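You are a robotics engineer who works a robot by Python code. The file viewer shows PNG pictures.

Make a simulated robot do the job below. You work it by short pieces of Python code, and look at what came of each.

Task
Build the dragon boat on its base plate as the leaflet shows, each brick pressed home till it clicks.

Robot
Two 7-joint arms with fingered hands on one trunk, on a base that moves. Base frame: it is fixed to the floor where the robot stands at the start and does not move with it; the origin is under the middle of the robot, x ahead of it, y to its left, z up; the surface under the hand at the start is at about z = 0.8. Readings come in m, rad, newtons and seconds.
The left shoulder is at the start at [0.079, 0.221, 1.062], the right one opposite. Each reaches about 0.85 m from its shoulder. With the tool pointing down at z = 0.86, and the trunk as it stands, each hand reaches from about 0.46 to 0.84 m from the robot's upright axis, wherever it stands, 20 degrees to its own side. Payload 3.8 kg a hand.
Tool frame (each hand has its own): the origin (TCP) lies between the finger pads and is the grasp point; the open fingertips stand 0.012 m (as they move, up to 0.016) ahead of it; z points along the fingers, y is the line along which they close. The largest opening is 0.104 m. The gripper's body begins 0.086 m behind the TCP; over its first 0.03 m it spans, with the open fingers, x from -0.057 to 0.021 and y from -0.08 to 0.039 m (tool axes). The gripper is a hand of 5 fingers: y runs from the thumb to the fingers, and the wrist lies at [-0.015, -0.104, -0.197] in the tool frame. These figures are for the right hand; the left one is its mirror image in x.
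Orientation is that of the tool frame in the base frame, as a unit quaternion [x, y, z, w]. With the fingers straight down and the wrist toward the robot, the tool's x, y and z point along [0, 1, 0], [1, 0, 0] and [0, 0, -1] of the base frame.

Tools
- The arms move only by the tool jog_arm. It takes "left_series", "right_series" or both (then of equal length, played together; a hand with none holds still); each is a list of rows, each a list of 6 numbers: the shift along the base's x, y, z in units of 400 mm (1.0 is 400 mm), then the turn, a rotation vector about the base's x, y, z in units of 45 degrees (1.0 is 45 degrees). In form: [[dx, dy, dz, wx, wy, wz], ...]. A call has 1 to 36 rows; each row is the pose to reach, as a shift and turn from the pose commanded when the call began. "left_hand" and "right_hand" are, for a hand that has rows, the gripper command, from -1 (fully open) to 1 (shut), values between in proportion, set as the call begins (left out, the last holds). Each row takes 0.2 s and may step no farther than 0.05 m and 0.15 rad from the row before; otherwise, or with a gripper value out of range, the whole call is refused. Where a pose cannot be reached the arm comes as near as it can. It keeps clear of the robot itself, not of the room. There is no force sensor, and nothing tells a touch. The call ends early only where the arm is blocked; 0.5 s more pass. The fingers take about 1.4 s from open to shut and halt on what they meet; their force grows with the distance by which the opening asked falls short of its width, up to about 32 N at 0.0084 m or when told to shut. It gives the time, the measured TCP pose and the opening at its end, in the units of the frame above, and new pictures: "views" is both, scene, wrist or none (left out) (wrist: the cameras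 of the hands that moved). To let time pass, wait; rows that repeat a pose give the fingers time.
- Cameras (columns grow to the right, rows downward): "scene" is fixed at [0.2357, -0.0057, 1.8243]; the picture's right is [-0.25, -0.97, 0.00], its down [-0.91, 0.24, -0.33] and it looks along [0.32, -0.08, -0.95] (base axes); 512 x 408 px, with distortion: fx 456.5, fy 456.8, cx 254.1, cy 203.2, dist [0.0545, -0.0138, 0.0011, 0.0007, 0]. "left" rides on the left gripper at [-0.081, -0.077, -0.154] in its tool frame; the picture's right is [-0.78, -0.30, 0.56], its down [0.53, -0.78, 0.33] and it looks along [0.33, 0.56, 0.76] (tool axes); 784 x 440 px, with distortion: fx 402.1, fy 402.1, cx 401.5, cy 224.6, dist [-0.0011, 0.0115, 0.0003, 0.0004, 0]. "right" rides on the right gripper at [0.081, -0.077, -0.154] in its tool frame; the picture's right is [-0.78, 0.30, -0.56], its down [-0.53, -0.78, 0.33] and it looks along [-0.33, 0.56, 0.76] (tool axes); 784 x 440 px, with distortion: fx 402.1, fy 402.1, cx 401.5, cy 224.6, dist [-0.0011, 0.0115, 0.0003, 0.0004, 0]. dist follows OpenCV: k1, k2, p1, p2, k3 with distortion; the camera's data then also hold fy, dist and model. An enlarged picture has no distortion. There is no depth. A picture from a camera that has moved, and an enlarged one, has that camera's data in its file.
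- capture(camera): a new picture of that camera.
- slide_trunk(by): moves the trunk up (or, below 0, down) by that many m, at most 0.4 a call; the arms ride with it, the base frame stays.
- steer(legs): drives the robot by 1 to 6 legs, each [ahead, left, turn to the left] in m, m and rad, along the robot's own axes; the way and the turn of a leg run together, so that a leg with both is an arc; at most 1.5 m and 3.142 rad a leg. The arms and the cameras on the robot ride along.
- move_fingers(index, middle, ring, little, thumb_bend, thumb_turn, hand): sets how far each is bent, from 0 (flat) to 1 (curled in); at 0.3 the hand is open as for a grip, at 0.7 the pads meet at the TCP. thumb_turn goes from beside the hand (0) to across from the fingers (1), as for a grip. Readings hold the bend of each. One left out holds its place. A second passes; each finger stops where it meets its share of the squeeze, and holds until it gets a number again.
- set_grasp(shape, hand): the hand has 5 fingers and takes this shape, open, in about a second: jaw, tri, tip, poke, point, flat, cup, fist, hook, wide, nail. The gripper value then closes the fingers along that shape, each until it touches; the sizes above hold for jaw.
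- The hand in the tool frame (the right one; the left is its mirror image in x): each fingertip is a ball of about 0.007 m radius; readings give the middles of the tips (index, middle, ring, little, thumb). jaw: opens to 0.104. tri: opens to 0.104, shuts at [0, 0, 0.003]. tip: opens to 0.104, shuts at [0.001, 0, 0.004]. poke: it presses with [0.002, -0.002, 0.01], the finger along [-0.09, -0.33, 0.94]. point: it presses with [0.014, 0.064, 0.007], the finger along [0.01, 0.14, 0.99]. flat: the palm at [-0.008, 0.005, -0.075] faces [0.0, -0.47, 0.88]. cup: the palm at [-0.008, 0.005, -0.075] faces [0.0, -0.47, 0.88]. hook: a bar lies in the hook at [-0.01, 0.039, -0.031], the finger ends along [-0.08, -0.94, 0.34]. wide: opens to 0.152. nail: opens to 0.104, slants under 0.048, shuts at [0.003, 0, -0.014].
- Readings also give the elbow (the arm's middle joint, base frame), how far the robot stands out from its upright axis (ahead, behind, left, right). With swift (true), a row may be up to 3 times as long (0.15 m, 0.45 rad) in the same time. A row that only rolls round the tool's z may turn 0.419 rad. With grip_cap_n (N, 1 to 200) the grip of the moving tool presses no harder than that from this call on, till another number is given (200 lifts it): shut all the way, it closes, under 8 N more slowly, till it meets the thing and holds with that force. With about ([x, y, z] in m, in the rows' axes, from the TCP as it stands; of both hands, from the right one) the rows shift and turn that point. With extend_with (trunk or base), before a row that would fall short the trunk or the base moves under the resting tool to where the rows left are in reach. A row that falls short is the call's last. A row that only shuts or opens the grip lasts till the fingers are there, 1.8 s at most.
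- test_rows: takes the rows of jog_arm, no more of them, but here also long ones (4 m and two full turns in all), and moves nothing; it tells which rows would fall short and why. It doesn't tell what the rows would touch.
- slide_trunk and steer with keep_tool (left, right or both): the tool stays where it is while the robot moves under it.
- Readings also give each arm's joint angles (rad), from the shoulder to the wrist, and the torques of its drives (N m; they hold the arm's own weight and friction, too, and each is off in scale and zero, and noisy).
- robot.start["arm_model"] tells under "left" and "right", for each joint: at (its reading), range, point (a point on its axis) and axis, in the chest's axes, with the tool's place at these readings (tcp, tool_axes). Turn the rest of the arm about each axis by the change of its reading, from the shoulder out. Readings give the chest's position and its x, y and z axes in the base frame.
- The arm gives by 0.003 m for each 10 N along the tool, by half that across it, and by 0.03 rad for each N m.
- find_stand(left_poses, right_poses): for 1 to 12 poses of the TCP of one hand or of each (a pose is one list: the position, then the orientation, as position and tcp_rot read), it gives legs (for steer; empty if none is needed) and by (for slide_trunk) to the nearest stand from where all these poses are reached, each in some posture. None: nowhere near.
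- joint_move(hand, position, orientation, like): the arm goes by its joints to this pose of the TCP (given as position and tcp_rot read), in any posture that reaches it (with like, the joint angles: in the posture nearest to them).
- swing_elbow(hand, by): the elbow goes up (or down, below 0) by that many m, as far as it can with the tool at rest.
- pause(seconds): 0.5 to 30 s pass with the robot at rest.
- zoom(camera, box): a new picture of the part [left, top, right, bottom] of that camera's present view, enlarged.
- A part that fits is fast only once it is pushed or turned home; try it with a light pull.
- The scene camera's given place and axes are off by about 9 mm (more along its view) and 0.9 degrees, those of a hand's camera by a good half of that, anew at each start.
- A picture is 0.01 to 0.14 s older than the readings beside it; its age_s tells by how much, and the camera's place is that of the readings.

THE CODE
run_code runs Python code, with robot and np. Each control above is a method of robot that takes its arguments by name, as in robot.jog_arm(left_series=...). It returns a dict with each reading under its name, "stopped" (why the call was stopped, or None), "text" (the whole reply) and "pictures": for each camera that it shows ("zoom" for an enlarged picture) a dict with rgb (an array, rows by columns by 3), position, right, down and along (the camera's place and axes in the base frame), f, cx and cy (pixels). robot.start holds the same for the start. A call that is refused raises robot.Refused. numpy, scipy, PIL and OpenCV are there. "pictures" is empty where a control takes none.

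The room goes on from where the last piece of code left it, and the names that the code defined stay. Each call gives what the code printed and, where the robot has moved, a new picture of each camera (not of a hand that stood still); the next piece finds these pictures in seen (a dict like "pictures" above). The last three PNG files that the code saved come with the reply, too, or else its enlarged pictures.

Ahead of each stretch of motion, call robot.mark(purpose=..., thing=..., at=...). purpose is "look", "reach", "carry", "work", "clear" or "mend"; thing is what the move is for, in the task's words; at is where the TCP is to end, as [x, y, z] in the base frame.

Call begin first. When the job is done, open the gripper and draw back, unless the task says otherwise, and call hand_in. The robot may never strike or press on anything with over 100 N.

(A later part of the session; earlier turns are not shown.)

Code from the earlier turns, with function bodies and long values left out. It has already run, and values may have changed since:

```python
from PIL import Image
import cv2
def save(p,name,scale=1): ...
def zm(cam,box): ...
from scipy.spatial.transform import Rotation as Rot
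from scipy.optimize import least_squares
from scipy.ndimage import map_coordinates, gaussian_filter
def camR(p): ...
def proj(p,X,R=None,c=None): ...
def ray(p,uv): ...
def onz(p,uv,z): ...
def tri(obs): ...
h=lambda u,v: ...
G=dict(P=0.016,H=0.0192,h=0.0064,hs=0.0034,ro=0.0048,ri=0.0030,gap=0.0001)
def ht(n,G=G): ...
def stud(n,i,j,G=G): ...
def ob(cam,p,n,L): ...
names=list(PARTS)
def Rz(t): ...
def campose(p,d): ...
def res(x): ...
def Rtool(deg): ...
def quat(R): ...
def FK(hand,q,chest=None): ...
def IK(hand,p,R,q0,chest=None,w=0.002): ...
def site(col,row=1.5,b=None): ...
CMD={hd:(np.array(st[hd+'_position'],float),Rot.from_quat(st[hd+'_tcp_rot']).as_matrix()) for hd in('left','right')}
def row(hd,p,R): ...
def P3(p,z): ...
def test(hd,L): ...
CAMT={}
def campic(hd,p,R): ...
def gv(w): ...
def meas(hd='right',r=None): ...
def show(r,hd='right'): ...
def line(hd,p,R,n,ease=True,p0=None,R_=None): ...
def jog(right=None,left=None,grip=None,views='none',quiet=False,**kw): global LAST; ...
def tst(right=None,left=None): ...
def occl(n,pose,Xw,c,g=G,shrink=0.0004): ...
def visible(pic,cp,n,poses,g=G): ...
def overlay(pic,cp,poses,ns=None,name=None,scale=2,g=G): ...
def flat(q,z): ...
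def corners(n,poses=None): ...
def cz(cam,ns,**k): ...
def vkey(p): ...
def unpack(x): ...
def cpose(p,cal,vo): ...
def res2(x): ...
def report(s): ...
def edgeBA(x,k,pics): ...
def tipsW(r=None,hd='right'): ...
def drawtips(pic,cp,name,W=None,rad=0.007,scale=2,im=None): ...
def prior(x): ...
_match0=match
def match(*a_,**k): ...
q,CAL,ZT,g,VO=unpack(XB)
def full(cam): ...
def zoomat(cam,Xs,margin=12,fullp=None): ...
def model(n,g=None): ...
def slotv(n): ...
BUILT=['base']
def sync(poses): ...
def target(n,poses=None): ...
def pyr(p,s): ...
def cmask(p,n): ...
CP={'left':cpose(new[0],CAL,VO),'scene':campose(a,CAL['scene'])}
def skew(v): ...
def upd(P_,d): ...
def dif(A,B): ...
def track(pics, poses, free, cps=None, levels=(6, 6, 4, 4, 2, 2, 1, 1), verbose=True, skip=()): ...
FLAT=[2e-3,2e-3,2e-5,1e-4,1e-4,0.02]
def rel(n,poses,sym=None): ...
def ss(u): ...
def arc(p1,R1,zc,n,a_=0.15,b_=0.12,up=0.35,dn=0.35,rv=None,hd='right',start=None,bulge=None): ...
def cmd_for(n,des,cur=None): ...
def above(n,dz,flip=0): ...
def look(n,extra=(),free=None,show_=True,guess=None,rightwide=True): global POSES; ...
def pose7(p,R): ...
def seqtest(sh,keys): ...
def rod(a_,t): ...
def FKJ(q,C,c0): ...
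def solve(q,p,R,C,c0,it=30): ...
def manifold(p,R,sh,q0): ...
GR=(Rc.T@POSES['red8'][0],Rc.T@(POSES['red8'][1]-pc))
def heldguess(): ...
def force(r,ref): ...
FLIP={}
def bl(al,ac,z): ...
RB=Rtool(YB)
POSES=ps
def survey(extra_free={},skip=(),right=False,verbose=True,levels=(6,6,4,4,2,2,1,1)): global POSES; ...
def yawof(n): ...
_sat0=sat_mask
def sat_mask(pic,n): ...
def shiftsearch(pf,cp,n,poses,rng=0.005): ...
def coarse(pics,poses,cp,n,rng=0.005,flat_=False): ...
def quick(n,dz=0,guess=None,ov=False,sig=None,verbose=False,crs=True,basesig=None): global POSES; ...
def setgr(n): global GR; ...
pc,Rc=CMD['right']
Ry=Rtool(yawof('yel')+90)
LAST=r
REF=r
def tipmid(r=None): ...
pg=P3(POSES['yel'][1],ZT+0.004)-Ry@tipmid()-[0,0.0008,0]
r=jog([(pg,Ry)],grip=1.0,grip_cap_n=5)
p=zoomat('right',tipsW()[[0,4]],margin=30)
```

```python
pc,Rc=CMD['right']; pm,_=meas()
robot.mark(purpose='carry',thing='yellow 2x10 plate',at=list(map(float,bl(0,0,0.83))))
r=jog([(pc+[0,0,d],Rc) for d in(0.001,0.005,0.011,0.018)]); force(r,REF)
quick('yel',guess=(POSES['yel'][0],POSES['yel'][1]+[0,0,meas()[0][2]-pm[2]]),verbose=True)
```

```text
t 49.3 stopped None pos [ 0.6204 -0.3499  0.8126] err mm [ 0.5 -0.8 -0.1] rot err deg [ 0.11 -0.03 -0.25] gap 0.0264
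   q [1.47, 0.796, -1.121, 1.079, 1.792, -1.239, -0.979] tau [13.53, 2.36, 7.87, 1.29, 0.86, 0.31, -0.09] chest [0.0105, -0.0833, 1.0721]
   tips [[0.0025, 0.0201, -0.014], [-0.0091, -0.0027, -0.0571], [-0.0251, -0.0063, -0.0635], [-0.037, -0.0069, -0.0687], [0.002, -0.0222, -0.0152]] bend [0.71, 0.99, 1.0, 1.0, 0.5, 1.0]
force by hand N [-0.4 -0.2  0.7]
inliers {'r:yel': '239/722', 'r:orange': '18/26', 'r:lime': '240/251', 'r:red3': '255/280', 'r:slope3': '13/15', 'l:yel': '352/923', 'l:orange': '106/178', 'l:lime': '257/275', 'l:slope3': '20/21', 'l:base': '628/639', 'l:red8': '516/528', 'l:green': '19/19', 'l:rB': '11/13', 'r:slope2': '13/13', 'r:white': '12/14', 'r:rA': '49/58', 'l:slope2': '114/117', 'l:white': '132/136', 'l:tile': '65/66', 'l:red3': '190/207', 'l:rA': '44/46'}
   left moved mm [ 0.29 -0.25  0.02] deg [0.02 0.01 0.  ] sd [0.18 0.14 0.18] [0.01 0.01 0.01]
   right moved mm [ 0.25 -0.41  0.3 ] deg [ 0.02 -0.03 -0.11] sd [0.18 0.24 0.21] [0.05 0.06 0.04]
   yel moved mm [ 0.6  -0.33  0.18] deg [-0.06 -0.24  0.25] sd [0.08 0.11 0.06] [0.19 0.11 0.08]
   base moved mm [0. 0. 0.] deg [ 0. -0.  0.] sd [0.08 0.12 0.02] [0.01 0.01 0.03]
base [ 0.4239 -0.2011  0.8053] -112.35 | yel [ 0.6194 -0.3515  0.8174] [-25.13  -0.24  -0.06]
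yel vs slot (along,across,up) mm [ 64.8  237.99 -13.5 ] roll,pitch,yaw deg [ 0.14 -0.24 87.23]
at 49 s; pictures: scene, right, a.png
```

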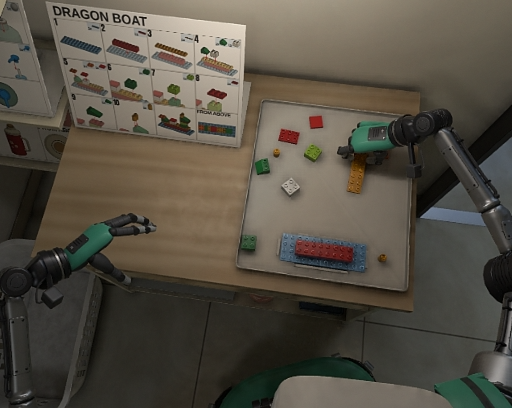

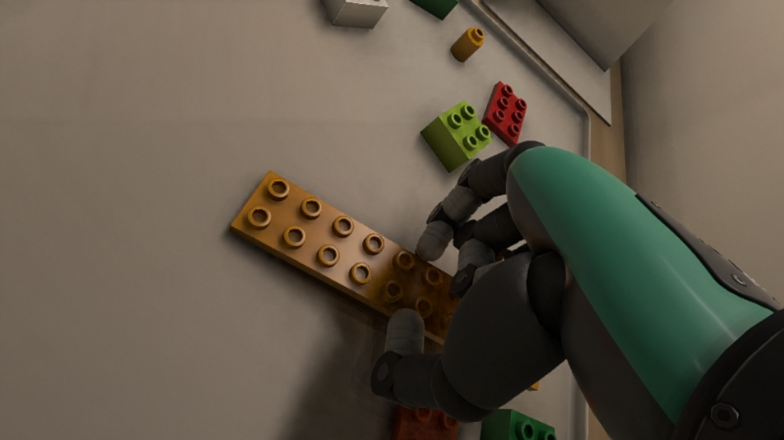

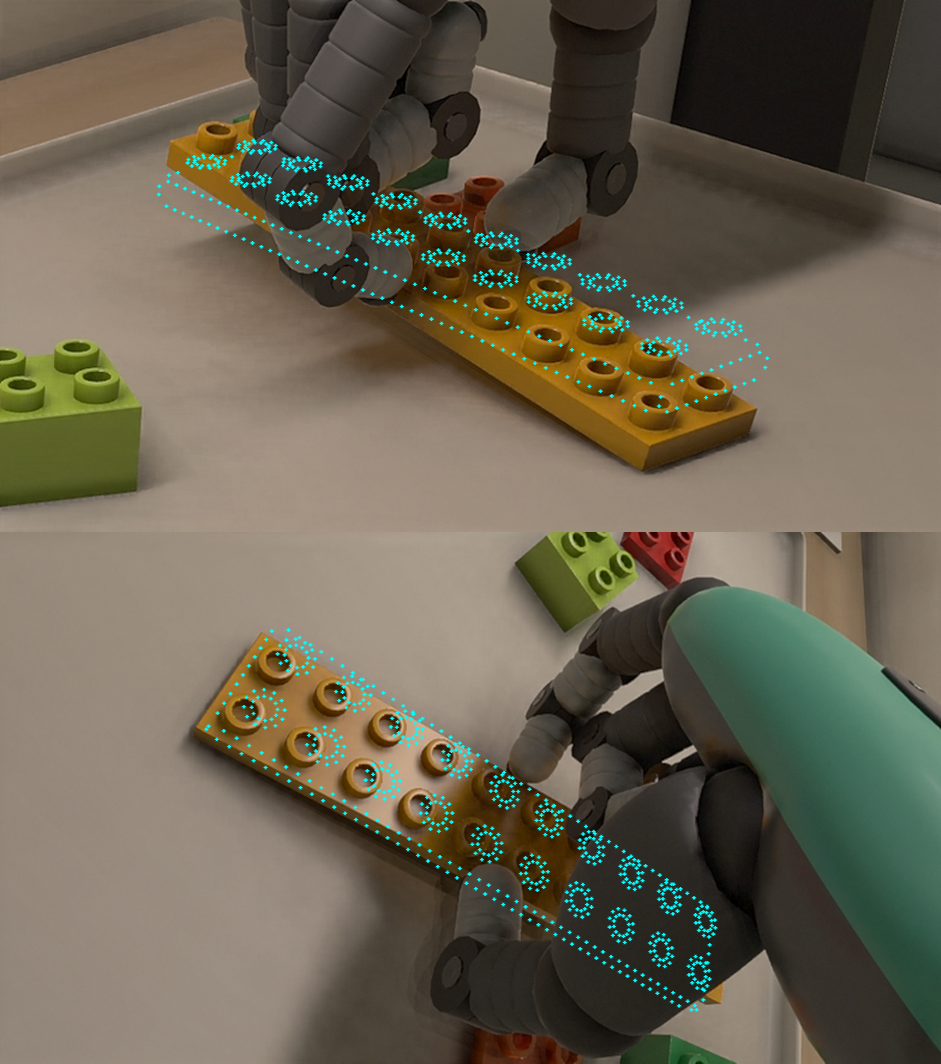

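```python
R_=Rz(np.radians(-25.3))@Rot.from_euler('y',-9,degrees=True).as_matrix()
quick('yel',guess=(R_,np.array([0.6195,-0.3495,0.8185])),sig=[2e-3]*3+[0.1]*3,verbose=True)
p=zoomat('left',tipsW()[[0,4]],margin=10); save((255*(p['rgb']/255.)**0.6).astype(np.uint8),'b.png',1.5)
p=zoomat('right',tipsW()[[0,4]],margin=30); save((255*(p['rgb']/255.)**0.6).astype(np.uint8),'c.png',1.5)
R,t=POSES['yel']; print((tipsW()[[0,4]]-t)@R)
```

```text
inliers {'r:yel': '731/839', 'r:orange': '21/34', 'r:lime': '190/196', 'r:red3': '205/226', 'r:slope3': '14/16', 'l:yel': '869/1044', 'l:orange': '109/177', 'l:lime': '294/311', 'l:slope3': '26/27', 'l:base': '631/639', 'l:red8': '518/528', 'l:green': '19/19', 'l:rB': '12/13', 'r:slope2': '13/13', 'r:white': '11/15', 'r:rA': '49/58', 'l:slope2': '114/117', 'l:white': '137/140', 'l:tile': '66/66', 'l:red3': '189/207', 'l:rA': '45/46'}
   left moved mm [ 0.03 -0.2  -0.1 ] deg [-0.01  0.    0.01] sd [0.18 0.14 0.18] [0.01 0.01 0.01]
   right moved mm [-0.07 -0.4   0.06] deg [ 0.02 -0.08 -0.15] sd [0.17 0.24 0.19] [0.05 0.05 0.04]
   yel moved mm [-0.79  0.09 -0.68] deg [ 1.02  1.16 -0.89] sd [0.06 0.1  0.05] [0.1  0.05 0.05]
   base moved mm [ 0.07 -0.06 -0.  ] deg [-0.   -0.    0.01] sd [0.07 0.12 0.02] [0.01 0.01 0.03]
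base [ 0.4241 -0.2011  0.8053] -112.34 | yel [ 0.6141 -0.3474  0.8159] [-26.26  -7.51   0.42]
yel vs slot (along,across,up) mm [ 63.04 231.35 -15.05] roll,pitch,yaw deg [ 5.98 -5.72 85.97]
[[ 0.0054  0.0206  0.01  ]
 [ 0.0065 -0.0217  0.0113]]
at 50 s; pictures: a.png, b.png, c.png
```

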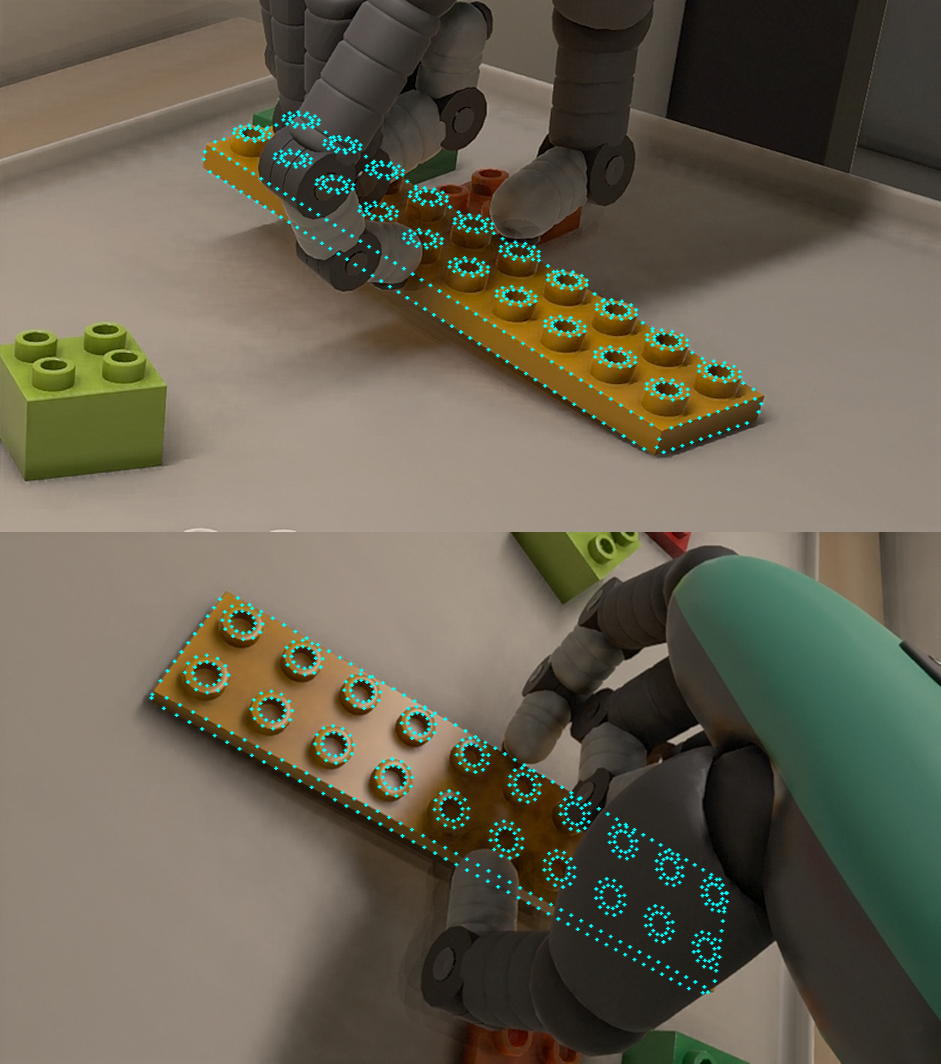

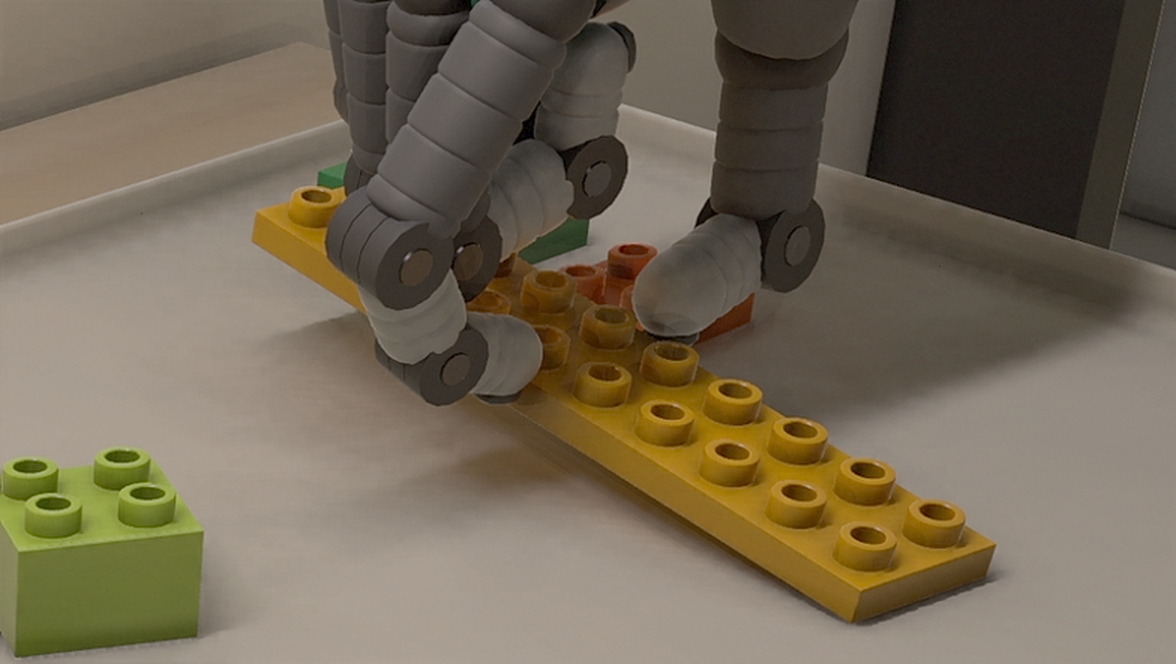

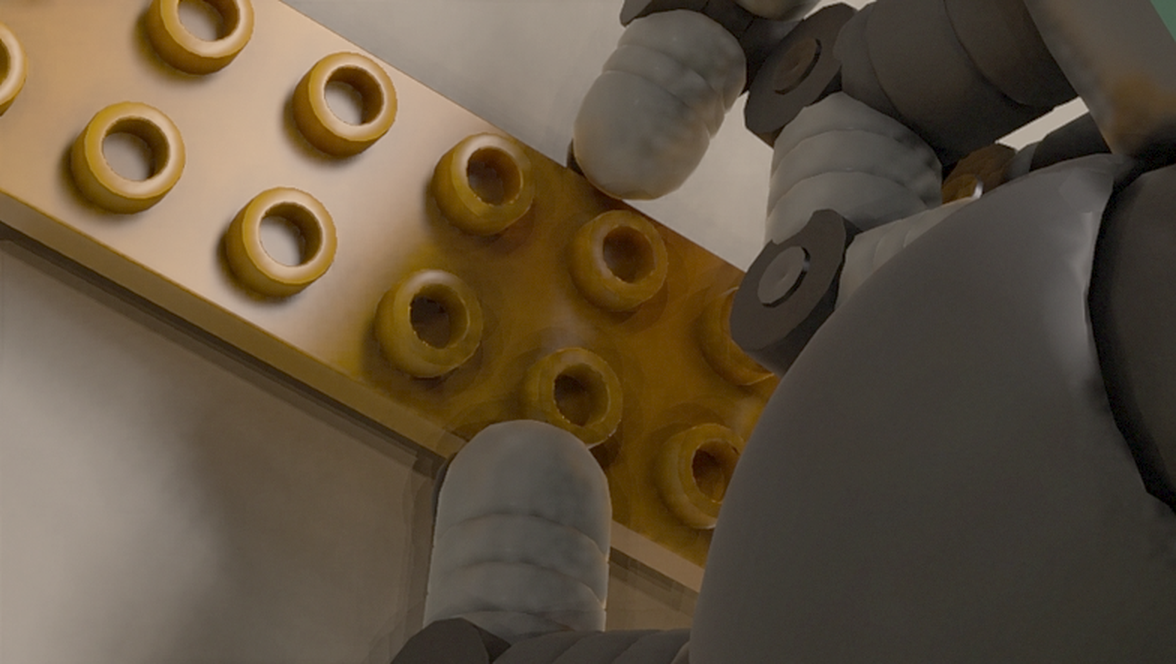

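```python
quick('yel',guess=POSES['yel'],sig=[2e-3]*3+[0.1]*3)
R,t=POSES['yel']; print((tipsW()[[0,4]]-t)@R)
```

```text
base [ 0.4241 -0.2011  0.8053] -112.33 | yel [ 0.6141 -0.3474  0.8159] [-26.26  -7.51   0.4 ]
yel vs slot (along,across,up) mm [ 63.07 231.34 -15.05] roll,pitch,yaw deg [ 5.97 -5.73 85.97]
[[ 0.0054  0.0206  0.01  ]
 [ 0.0065 -0.0217  0.0113]]
at 50 s; pictures: a.png
```

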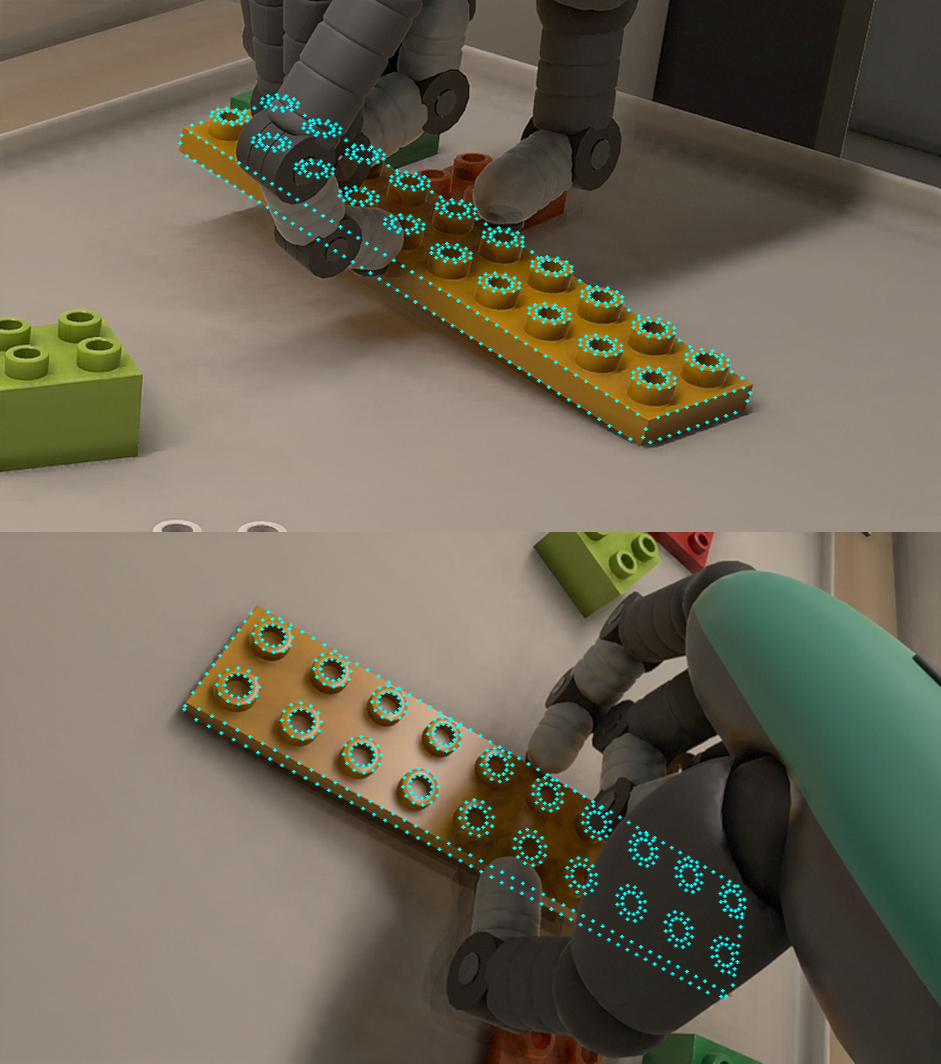

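```python
def multi(n,guesses,**k):
    # best of several start poses by inlier count
    global POSES
    C_=np.concatenate([corners(n,{n:g_}) for g_ in guesses]); fr=full('right'); fl=full('left')
    pics=[zoomat('right',C_,margin=25,fullp=fr),zoomat('left',C_,margin=8,fullp=fl)]
    cp={'right':campose(fr,CAL['right']),'left':CP['left']}; best=None
    for g_ in guesses:
        ps={n:g_,'base':POSES['base']}; ps[n]=coarse(pics,ps,cp,n); sc=0
        for p in pics:
            mm=p['f']/np.linalg.norm(ps[n][1]-cp[p['cam']][1])/1000; pp=pyr(p,max(1,int(round(mm/2.6))))
            m_=_match0(pp,cp[p['cam']],n,ps,3,G,mask=cmask(pp,n)); sc+=0 if m_ is None else (abs(m_['off'])<1.2).sum()
        if best is None or sc>best[0]: best=(sc,ps[n])
    return quick(n,guess=best[1],sig=[2e-3]*3+[0.1]*3,**k)
def tilted(ps,angs,ax='y'): return [(ps[0]@Rot.from_euler(ax,a_,degrees=True).as_matrix(),ps[1]) for a_ in angs]
setgr('yel'); pc,Rc=CMD['right']
r=jog([(pc+[0,0,d],Rc) for d in(0.005,0.012)]); multi('yel',tilted(heldguess(),[3,0,-3,-6,-9]))
R,t=POSES['yel']; print((tipsW()[[0,4]]-t)@R)
```

```text
t 50.3 stopped None pos [ 0.6196 -0.3486  0.8256] err mm [-0.3  0.5  0.9] rot err deg [ 0.11 -0.03 -0.25] gap 0.0264
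   q [1.485, 0.799, -1.112, 1.089, 1.789, -1.26, -0.962] tau [13.74, 2.08, 7.54, 1.3, 0.86, 0.34, -0.1] chest [0.0104, -0.0833, 1.0721]
   tips [[0.0025, 0.0201, -0.014], [-0.0091, -0.0027, -0.0571], [-0.025, -0.0065, -0.0638], [-0.0369, -0.0063, -0.0688], [0.002, -0.0222, -0.0152]] bend [0.71, 0.99, 1.0, 1.0, 0.5, 1.0]
base [ 0.424  -0.2011  0.8053] -112.34 | yel [ 0.6126 -0.3458  0.8281] [-26.19  -8.34   0.34]
yel vs slot (along,across,up) mm [ 62.18 229.49  -2.79] roll,pitch,yaw deg [ 6.55 -6.44 86.01]
[[ 0.0064  0.0207  0.0106]
 [ 0.0075 -0.0216  0.0118]]
at 50 s; pictures: scene, right, a.png
```

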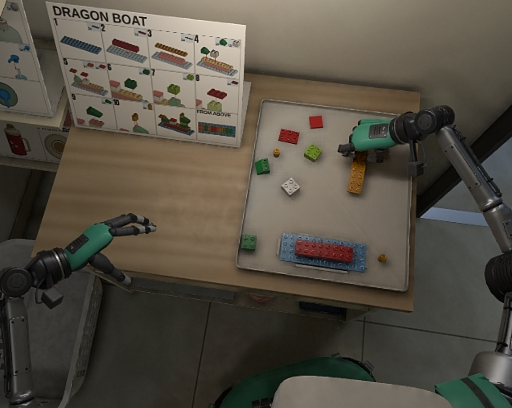

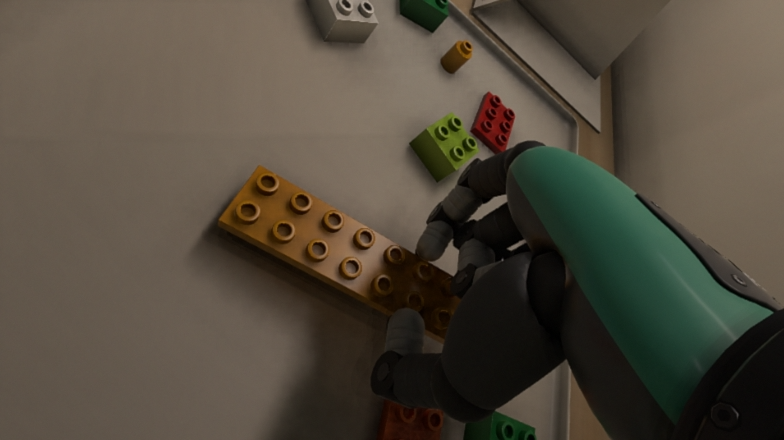

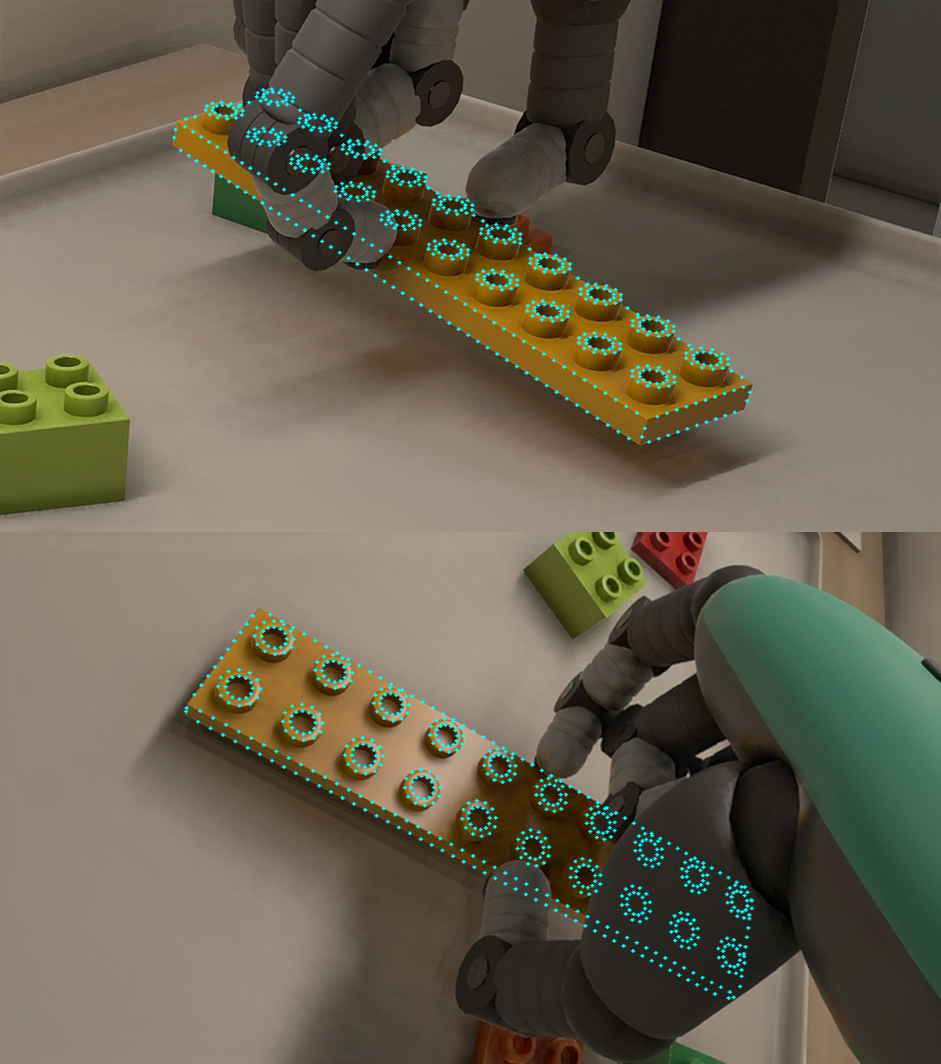

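```python
des=above('yel',0.011); p1,R1=cmd_for('yel',des); print(p1,np.degrees(Rot.from_matrix(R1@RB.T).as_rotvec()))
L=arc(p1,R1,0.862,18,a_=0.08,b_=0.08,up=0.3,dn=0.3)
if tst(L+[(p1-[0,0,0.012],R1)]):
    robot.mark(purpose='carry',thing='yellow 2x10 plate',at=list(map(float,p1)))
    r=jog(L); multi('yel',tilted(des,[3,0,-3,-6]))
    R,t=POSES['yel']; print((tipsW()[[0,4]]-t)@R)
```

```text
[ 0.4215 -0.208   0.8373] [ 7.8218 -2.8962  0.6353]
every row is in reach
t 54.4 stopped None pos [ 0.4215 -0.2093  0.8386] err mm [ 0.  -1.3  1.3] rot err deg [-0.12  0.05  0.17] gap 0.0258
   q [1.407, 0.962, -1.293, 2.409, 0.712, -1.681, 1.744] tau [8.37, 1.15, 6.94, 0.7, -1.27, 0.16, -0.11] chest [0.0087, -0.0847, 1.0737]
   tips [[0.0026, 0.0195, -0.0146], [-0.0091, -0.0027, -0.0571], [-0.0247, -0.0051, -0.064], [-0.0369, -0.0063, -0.0688], [0.0007, -0.0225, -0.0138]] bend [0.72, 0.99, 1.0, 1.0, 0.5, 1.0]
base [ 0.4239 -0.2011  0.8053] -112.37 | yel [ 0.4197 -0.2014  0.845 ] [-111.27   -3.17    2.48]
yel vs slot (along,across,up) mm [ 1.89 -3.78 14.14] roll,pitch,yaw deg [ 2.51 -3.14  1.17]
[[ 0.0067  0.0244  0.0069]
 [ 0.0084 -0.0176  0.0077]]
at 54 s; pictures: scene, right, a.png
```

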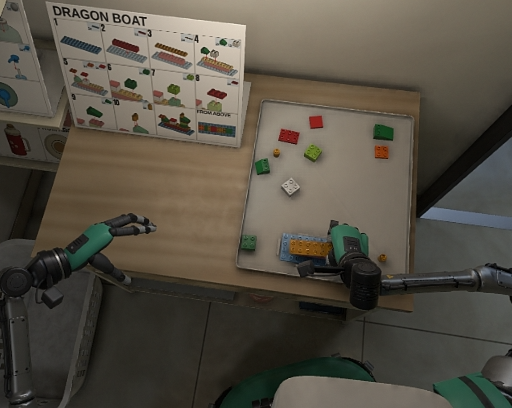

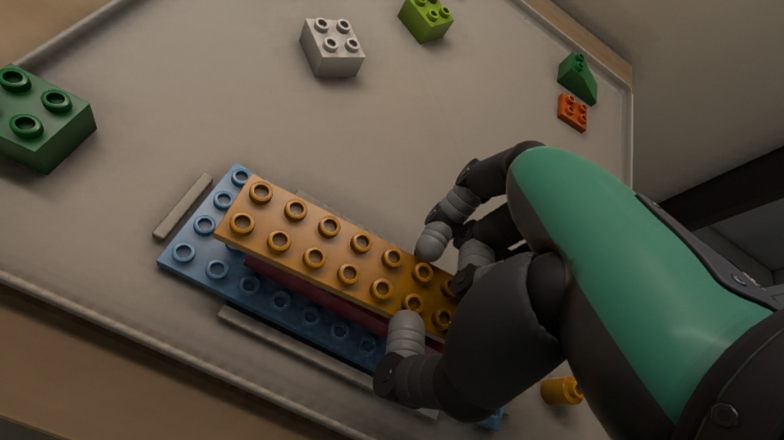

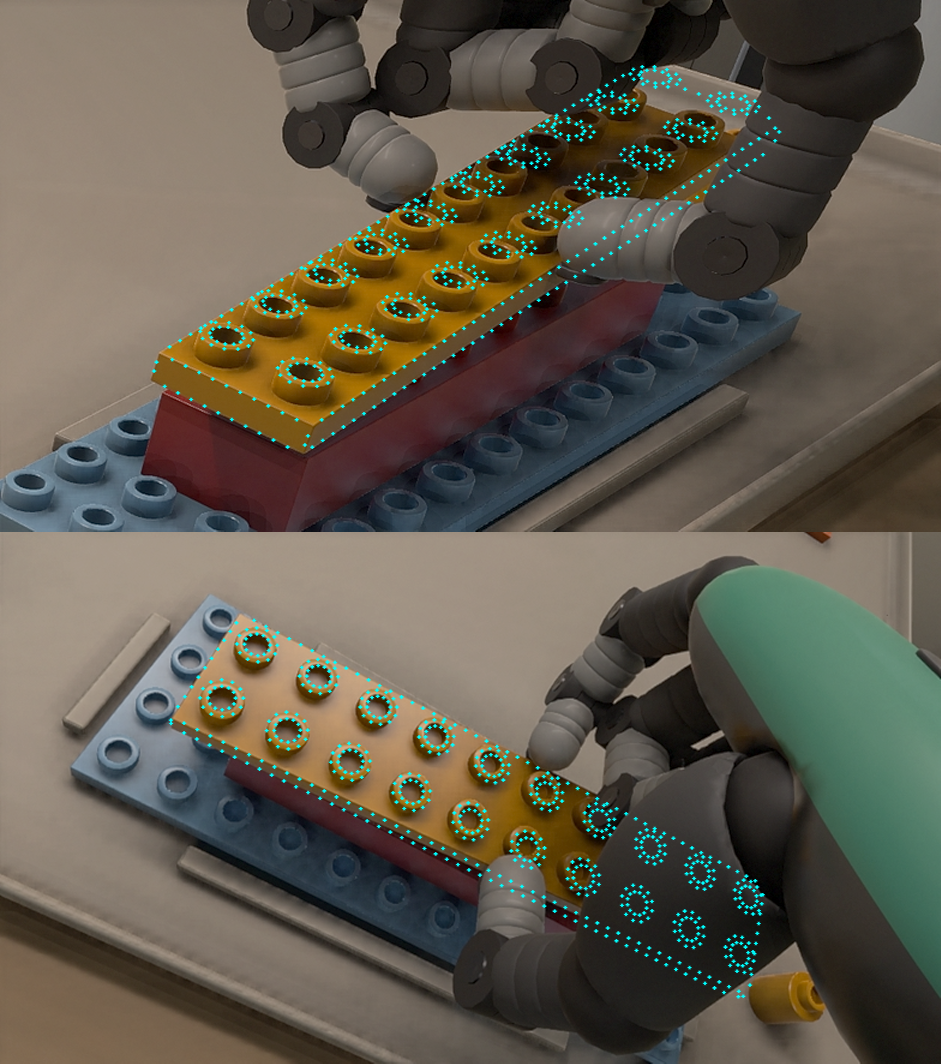

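```python
def score(pics,ps,cp,n):
    a_=b_=0
    for p in pics:
        m_=_match0(p,cp[p['cam']],n,ps,2,G,mask=cmask(p,n))
        if m_: a_+=(abs(m_['off'])<0.8).sum(); b_+=m_['nvis']
    return int(a_),b_
def refit(n,guesses,sig=[2e-3]*3+[0.1]*3):
    global POSES
    pics=LP[:2]; cp={'left':CP['left'],'right':CP['right']}; best=None
    for g_ in guesses:
        for crs in(0,1):
            ps={m:POSES[m] for m in BUILT}; ps[n]=g_
            if crs: ps[n]=coarse(pics,ps,cp,n,rng=0.004)
            ps,c2=track(pics,ps,{n:sig},cps=cp,verbose=False,levels=(6,6,4,4,2,1)); sc=score(pics,ps,c2,n)
            if best is None or sc[0]>best[0][0]: best=(sc,ps[n])
            if sc[0]>0.75*sc[1]: break
        if best[0][0]>0.75*best[0][1]: break
    POSES[n]=best[1]; ps,cp=track(LP,POSES,{n:sig,'base':FLAT},cps=cp,verbose=False,levels=(2,1,1)); POSES=ps; CP.update(cp)
    print('score',score(pics,ps,cp,n))
    im1=overlay(pics[1],cp['left'],ps,ns=[n],scale=1.2); im2=overlay(pics[0],cp['right'],ps,ns=[n],scale=1.2)
    Image.fromarray(np.concatenate([im1,im2],0)).save('a.png')
    ps2=dict(ps); ps2[n]=(ps[n][0]@Rz(-np.radians(FLIP.get(n,0))),ps[n][1]); return rel(n,ps2)
refit('yel',tilted(des,[0,-1.5,1.5]))
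R,t=POSES['yel']; print((tipsW()[[0,4]]-t)@R)
```

```text
score (899, 1042)
yel vs slot (along,across,up) mm [ 1.56 -1.4  11.46] roll,pitch,yaw deg [ 2.69 -1.05  3.03]
[[ 0.0075  0.022   0.0098]
 [ 0.0077 -0.0201  0.0109]]
at 54 s; pictures: a.png
```

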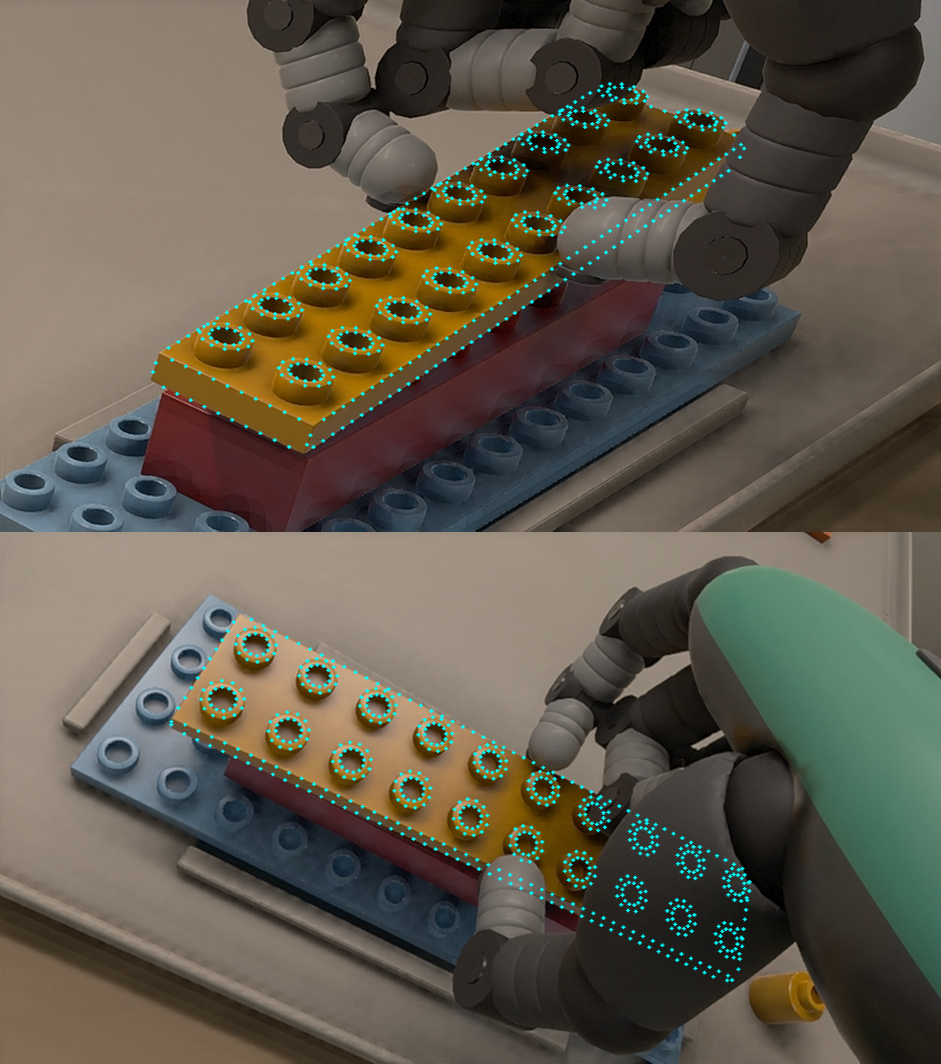

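```python
def approach(n,dz,nr=3,**k):
    des=above(n,dz,FLIP.get(n,0)); p1,R1=cmd_for(n,des); r=jog(line('right',p1,R1,nr)); quick(n,guess=des,crs=False,**k); print('score',score(LP[:2],POSES,CP,n)); return r
REF=approach('yel',0.0062)
```

```text
t 55.2 stopped None pos [ 0.4219 -0.2072  0.8316] err mm [-0.9 -0.3 -0.3] rot err deg [-0.16  0.13  0.15] gap 0.0258
   q [1.391, 0.946, -1.281, 2.379, 0.742, -1.689, 1.785] tau [8.24, 1.41, 7.39, 0.85, -1.02, 0.05, -0.08] chest [0.0086, -0.0849, 1.0737]
   tips [[0.0026, 0.0195, -0.0146], [-0.0091, -0.0027, -0.0571], [-0.0247, -0.0051, -0.064], [-0.0369, -0.0063, -0.0688], [0.0007, -0.0225, -0.0138]] bend [0.72, 0.99, 1.0, 1.0, 0.5, 1.0]
base [ 0.424  -0.2012  0.8053] -112.33 | yel [ 0.4238 -0.2011  0.8358] [-111.94   -0.39    0.47]
yel vs slot (along,across,up) mm [ 0.03 -0.18  4.87] roll,pitch,yaw deg [ 0.47 -0.38  0.4 ]
score (879, 1021)
at 55 s; pictures: scene, right, a.png
```

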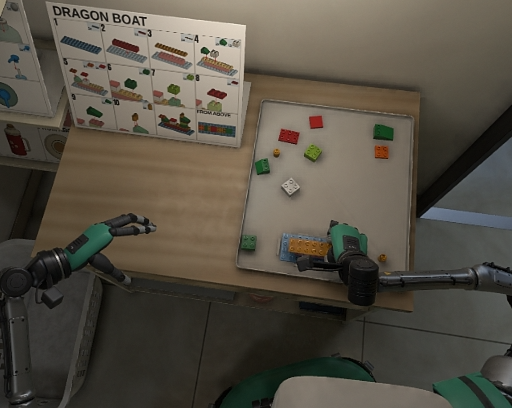

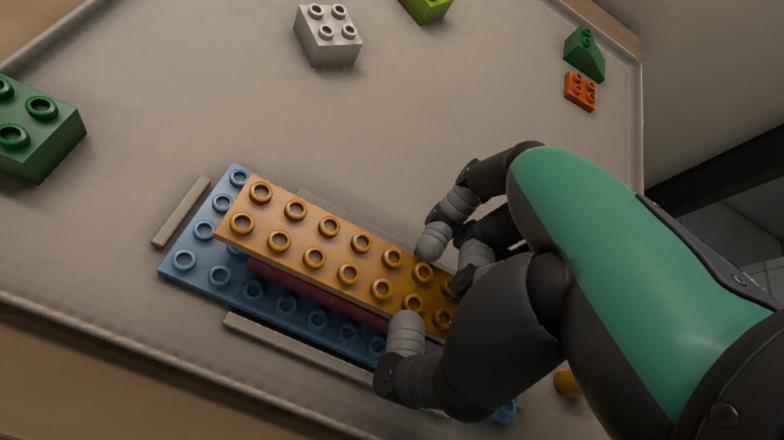

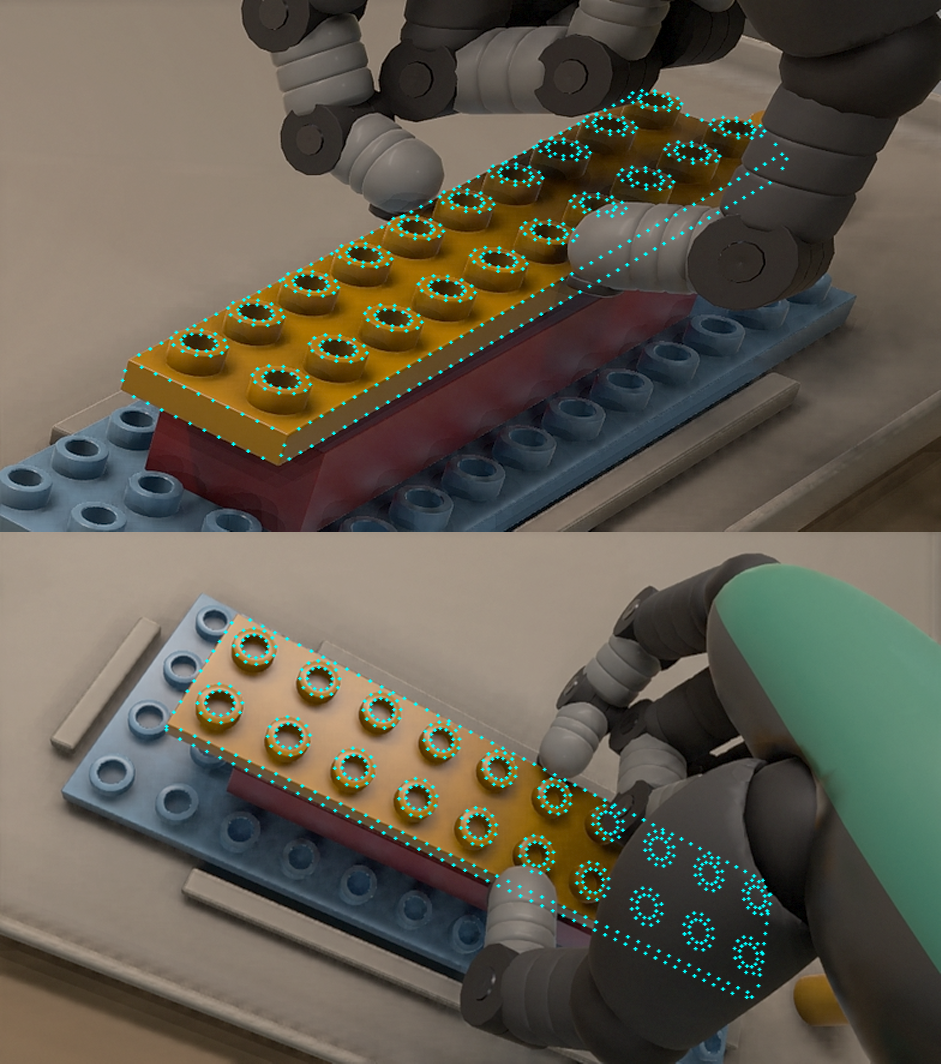

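```python
des=above('yel',0.0012); p1,R1=cmd_for('yel',des); r=jog(line('right',p1,R1,3,ease=False)); force(r,REF); quick('yel',0.0034,crs=False); print('score',score(LP[:2],POSES,CP,'yel'))
```

```text
t 56.2 stopped None pos [ 0.4233 -0.2072  0.8315] err mm [ 0.3 -0.3  3.3] rot err deg [-0.18 -0.06  0.05] gap 0.026
   q [1.382, 0.948, -1.278, 2.374, 0.742, -1.681, 1.794] tau [6.78, 2.22, 5.63, 0.27, -0.41, 0.08, -0.15] chest [0.0085, -0.083, 1.0721]
   tips [[0.0024, 0.0192, -0.0139], [-0.0091, -0.0027, -0.0571], [-0.0247, -0.0051, -0.064], [-0.0369, -0.0063, -0.0688], [0.0007, -0.0225, -0.0138]] bend [0.72, 0.99, 1.0, 1.0, 0.5, 1.0]
force by hand N [ 0.2  0.4 -5.2]
base [ 0.424  -0.2008  0.8053] -112.32 | yel [ 0.4241 -0.2009  0.8344] [-112.37    0.01   -0.15]
yel vs slot (along,across,up) mm [0.04 0.05 3.46] roll,pitch,yaw deg [-0.16  0.02 -0.06]
score (876, 1020)
at 56 s; pictures: scene, a.png
```

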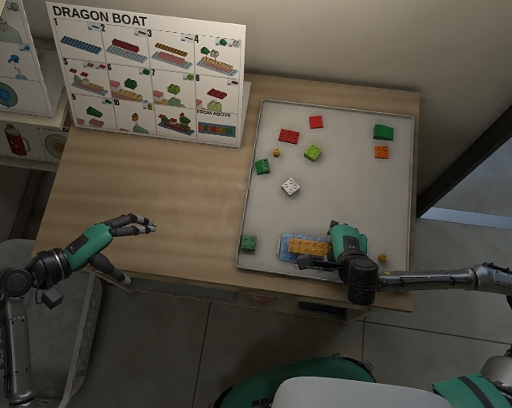

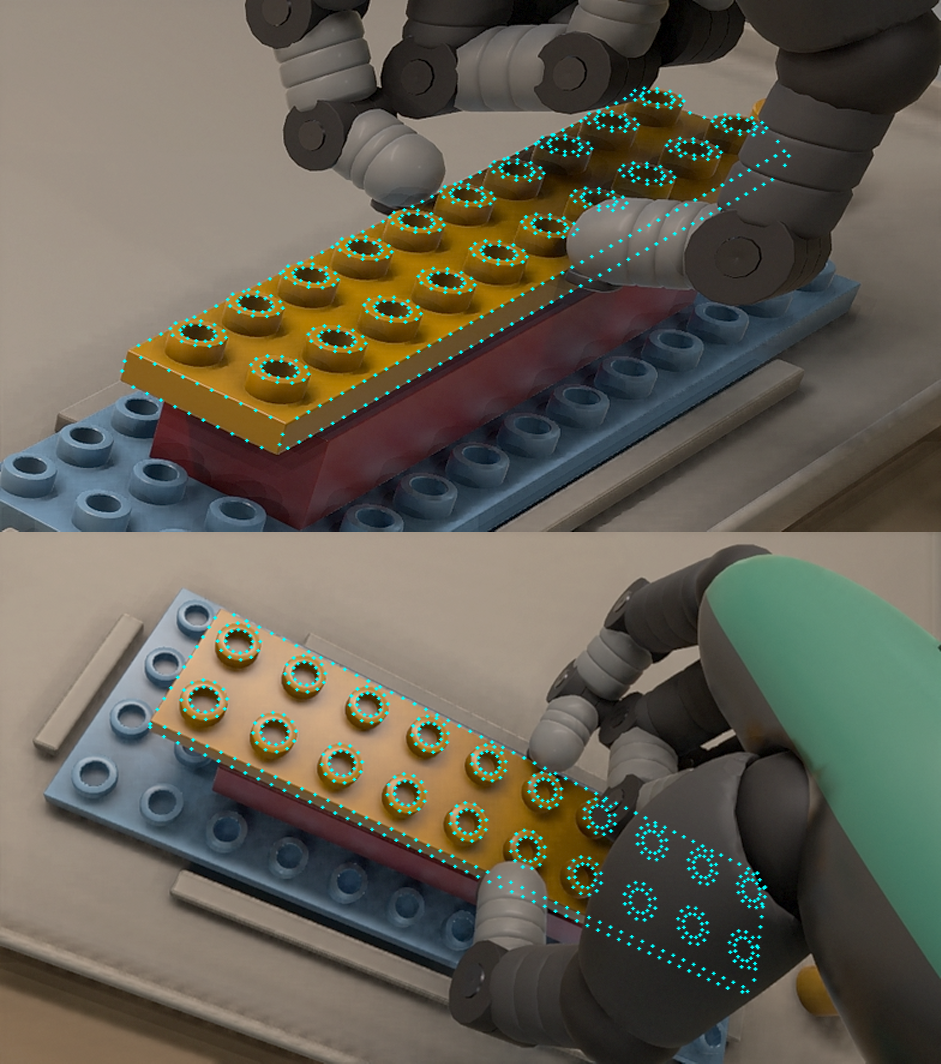

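```python
pc,Rc=CMD['right']; YB=yawof('base')+90; RB=Rtool(YB)
ph=bl(0,-0.0065,0.868)
robot.mark(purpose='work',thing='press yellow 2x10 plate home',at=list(map(float,bl(0,-0.003,0.847))))
L=[(pc+[0,0,0.002],Rc),(pc+[0,0,0.002],Rc),(pc+[0,0,0.003],Rc),(pc+[0,0,0.012],Rc)]
r=jog(L+line('right',ph,RB,3,p0=L[-1][0],R_=Rc),grip=gv(0.044))
r=robot.set_grasp(shape='tri',hand='right'); LAST=r
ph=bl(0,-0.0065,0.858)
r=jog(line('right',ph,RB,8),grip=1.0,grip_cap_n=200); REF=r
quick('yel',0.0034,crs=False); R,t=POSES['yel']; print((tipsW()[[0,1,4]]-t)@R)
```

```text
t 58.5 stopped None pos [ 0.4202 -0.198   0.8702] err mm [2.2 0.4 2.2] rot err deg [ 0.16 -0.03 -0.11] gap 0.0442
   q [1.536, 0.801, -1.3, 2.339, 0.829, -1.908, 1.723] tau [8.95, 0.99, 7.14, 0.06, -1.09, 0.05, -0.12] chest [0.009, -0.0832, 1.0731]
   tips [[0.0004, 0.0292, -0.0144], [-0.0085, -0.0038, -0.0478], [-0.0248, -0.0081, -0.056], [-0.0363, -0.008, -0.0625], [0.0007, -0.0304, -0.0144]] bend [0.62, 0.93, 0.95, 0.96, 0.4, 1.0]
t 65.1 stopped None pos [ 0.419  -0.1964  0.859 ] err mm [1. 2. 1.] rot err deg [ 0.16 -0.03 -0.11] gap 0.0
   q [1.588, 0.808, -1.388, 2.335, 0.834, -1.861, 1.765] tau [9.53, 0.05, 7.43, 0.05, -0.93, -0.08, -0.11] chest [0.009, -0.0832, 1.0731]
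   tips [[0.0091, 0.0018, 0.0041], [-0.0087, 0.0, 0.0019], [-0.0251, -0.0037, -0.0663], [-0.0377, -0.0054, -0.0713], [0.0004, -0.0001, -0.0002]] bend [0.71, 0.72, 1.0, 1.0, 0.75, 1.0]
base [ 0.4239 -0.2009  0.8053] -112.24 | yel [ 0.4238 -0.201   0.8343] [-112.35    0.03   -0.36]
yel vs slot (along,across,up) mm [ 0.07 -0.01  3.41] roll,pitch,yaw deg [-0.37  0.05 -0.1 ]
[[-0.0115 -0.0045  0.0206]
 [ 0.0063 -0.0064  0.0227]
 [-0.0028 -0.0065  0.0248]]
at 65 s; pictures: scene, right, a.png
```

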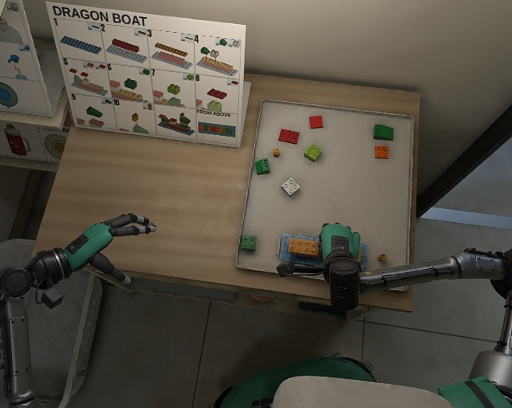

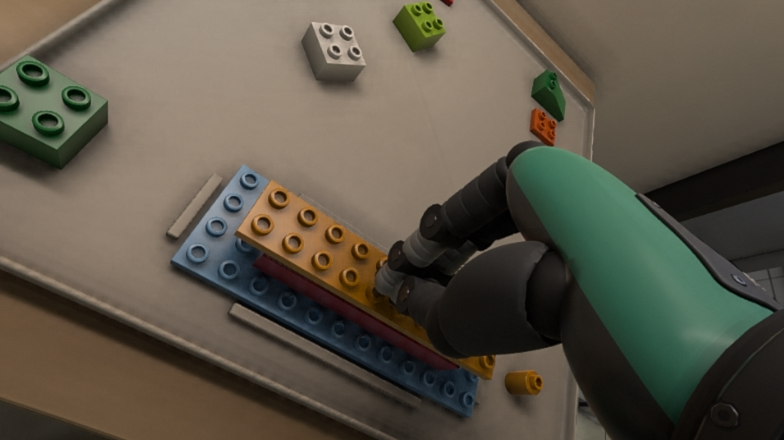

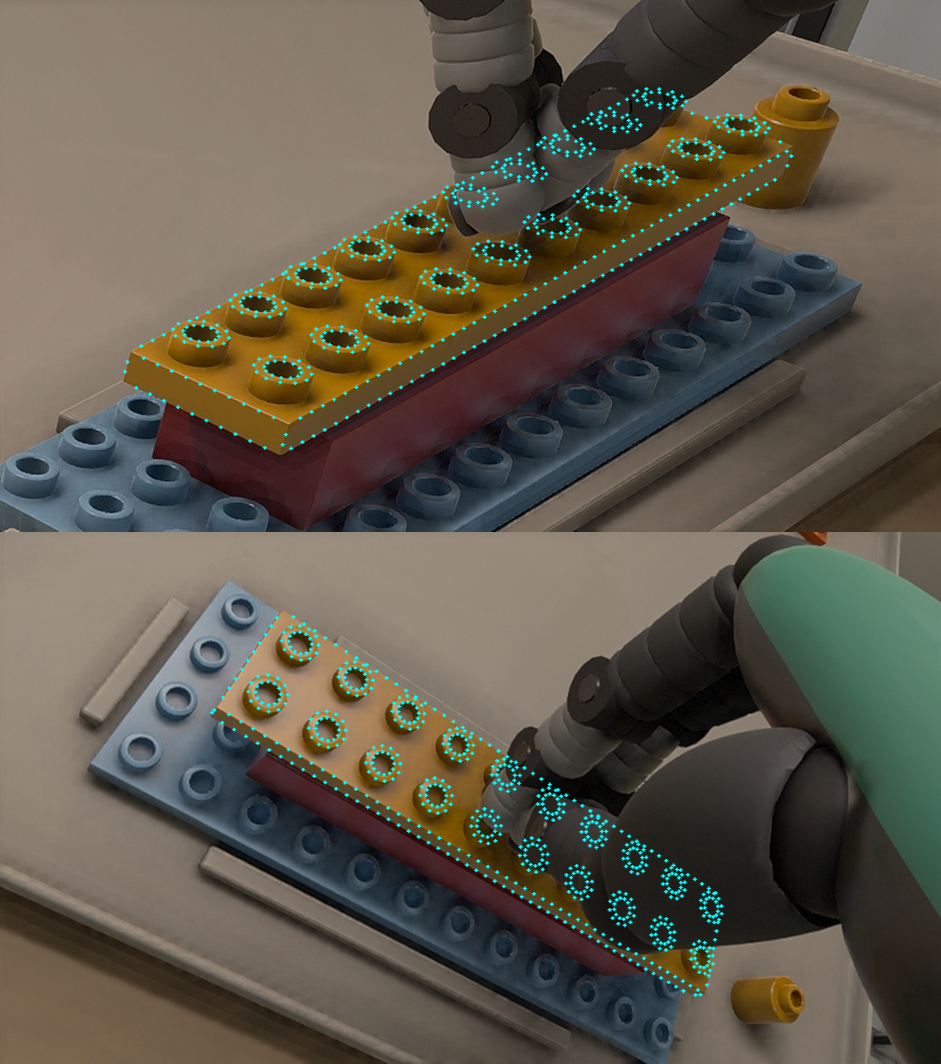

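```python
W=tipsW()[[0,1,4]]
p1_=zoomat('left',W,margin=10); drawtips(p1_,CP['left'],'a.png',scale=1.5)
p2_=zoomat('right',W,margin=30); drawtips(p2_,CP['right'],'b.png',scale=1.5)
MOUNT=[]
def addmount():
    p,R=meas(); MOUNT.append(np.r_[R.T@(CP['right'][1]-p),Rot.from_matrix(CAMT['right'][0].T@R.T@CP['right'][0]).as_rotvec()])
addmount(); print(MOUNT, np.array([0.081,-0.077,-0.154])+CAMT['right'][0]@CAL['right'][:3])
```

```text
[array([ 0.081 , -0.0838, -0.1573,  0.0008, -0.0025, -0.0088])] [ 0.082  -0.0829 -0.1572]
at 65 s; pictures: a.png, b.png
```

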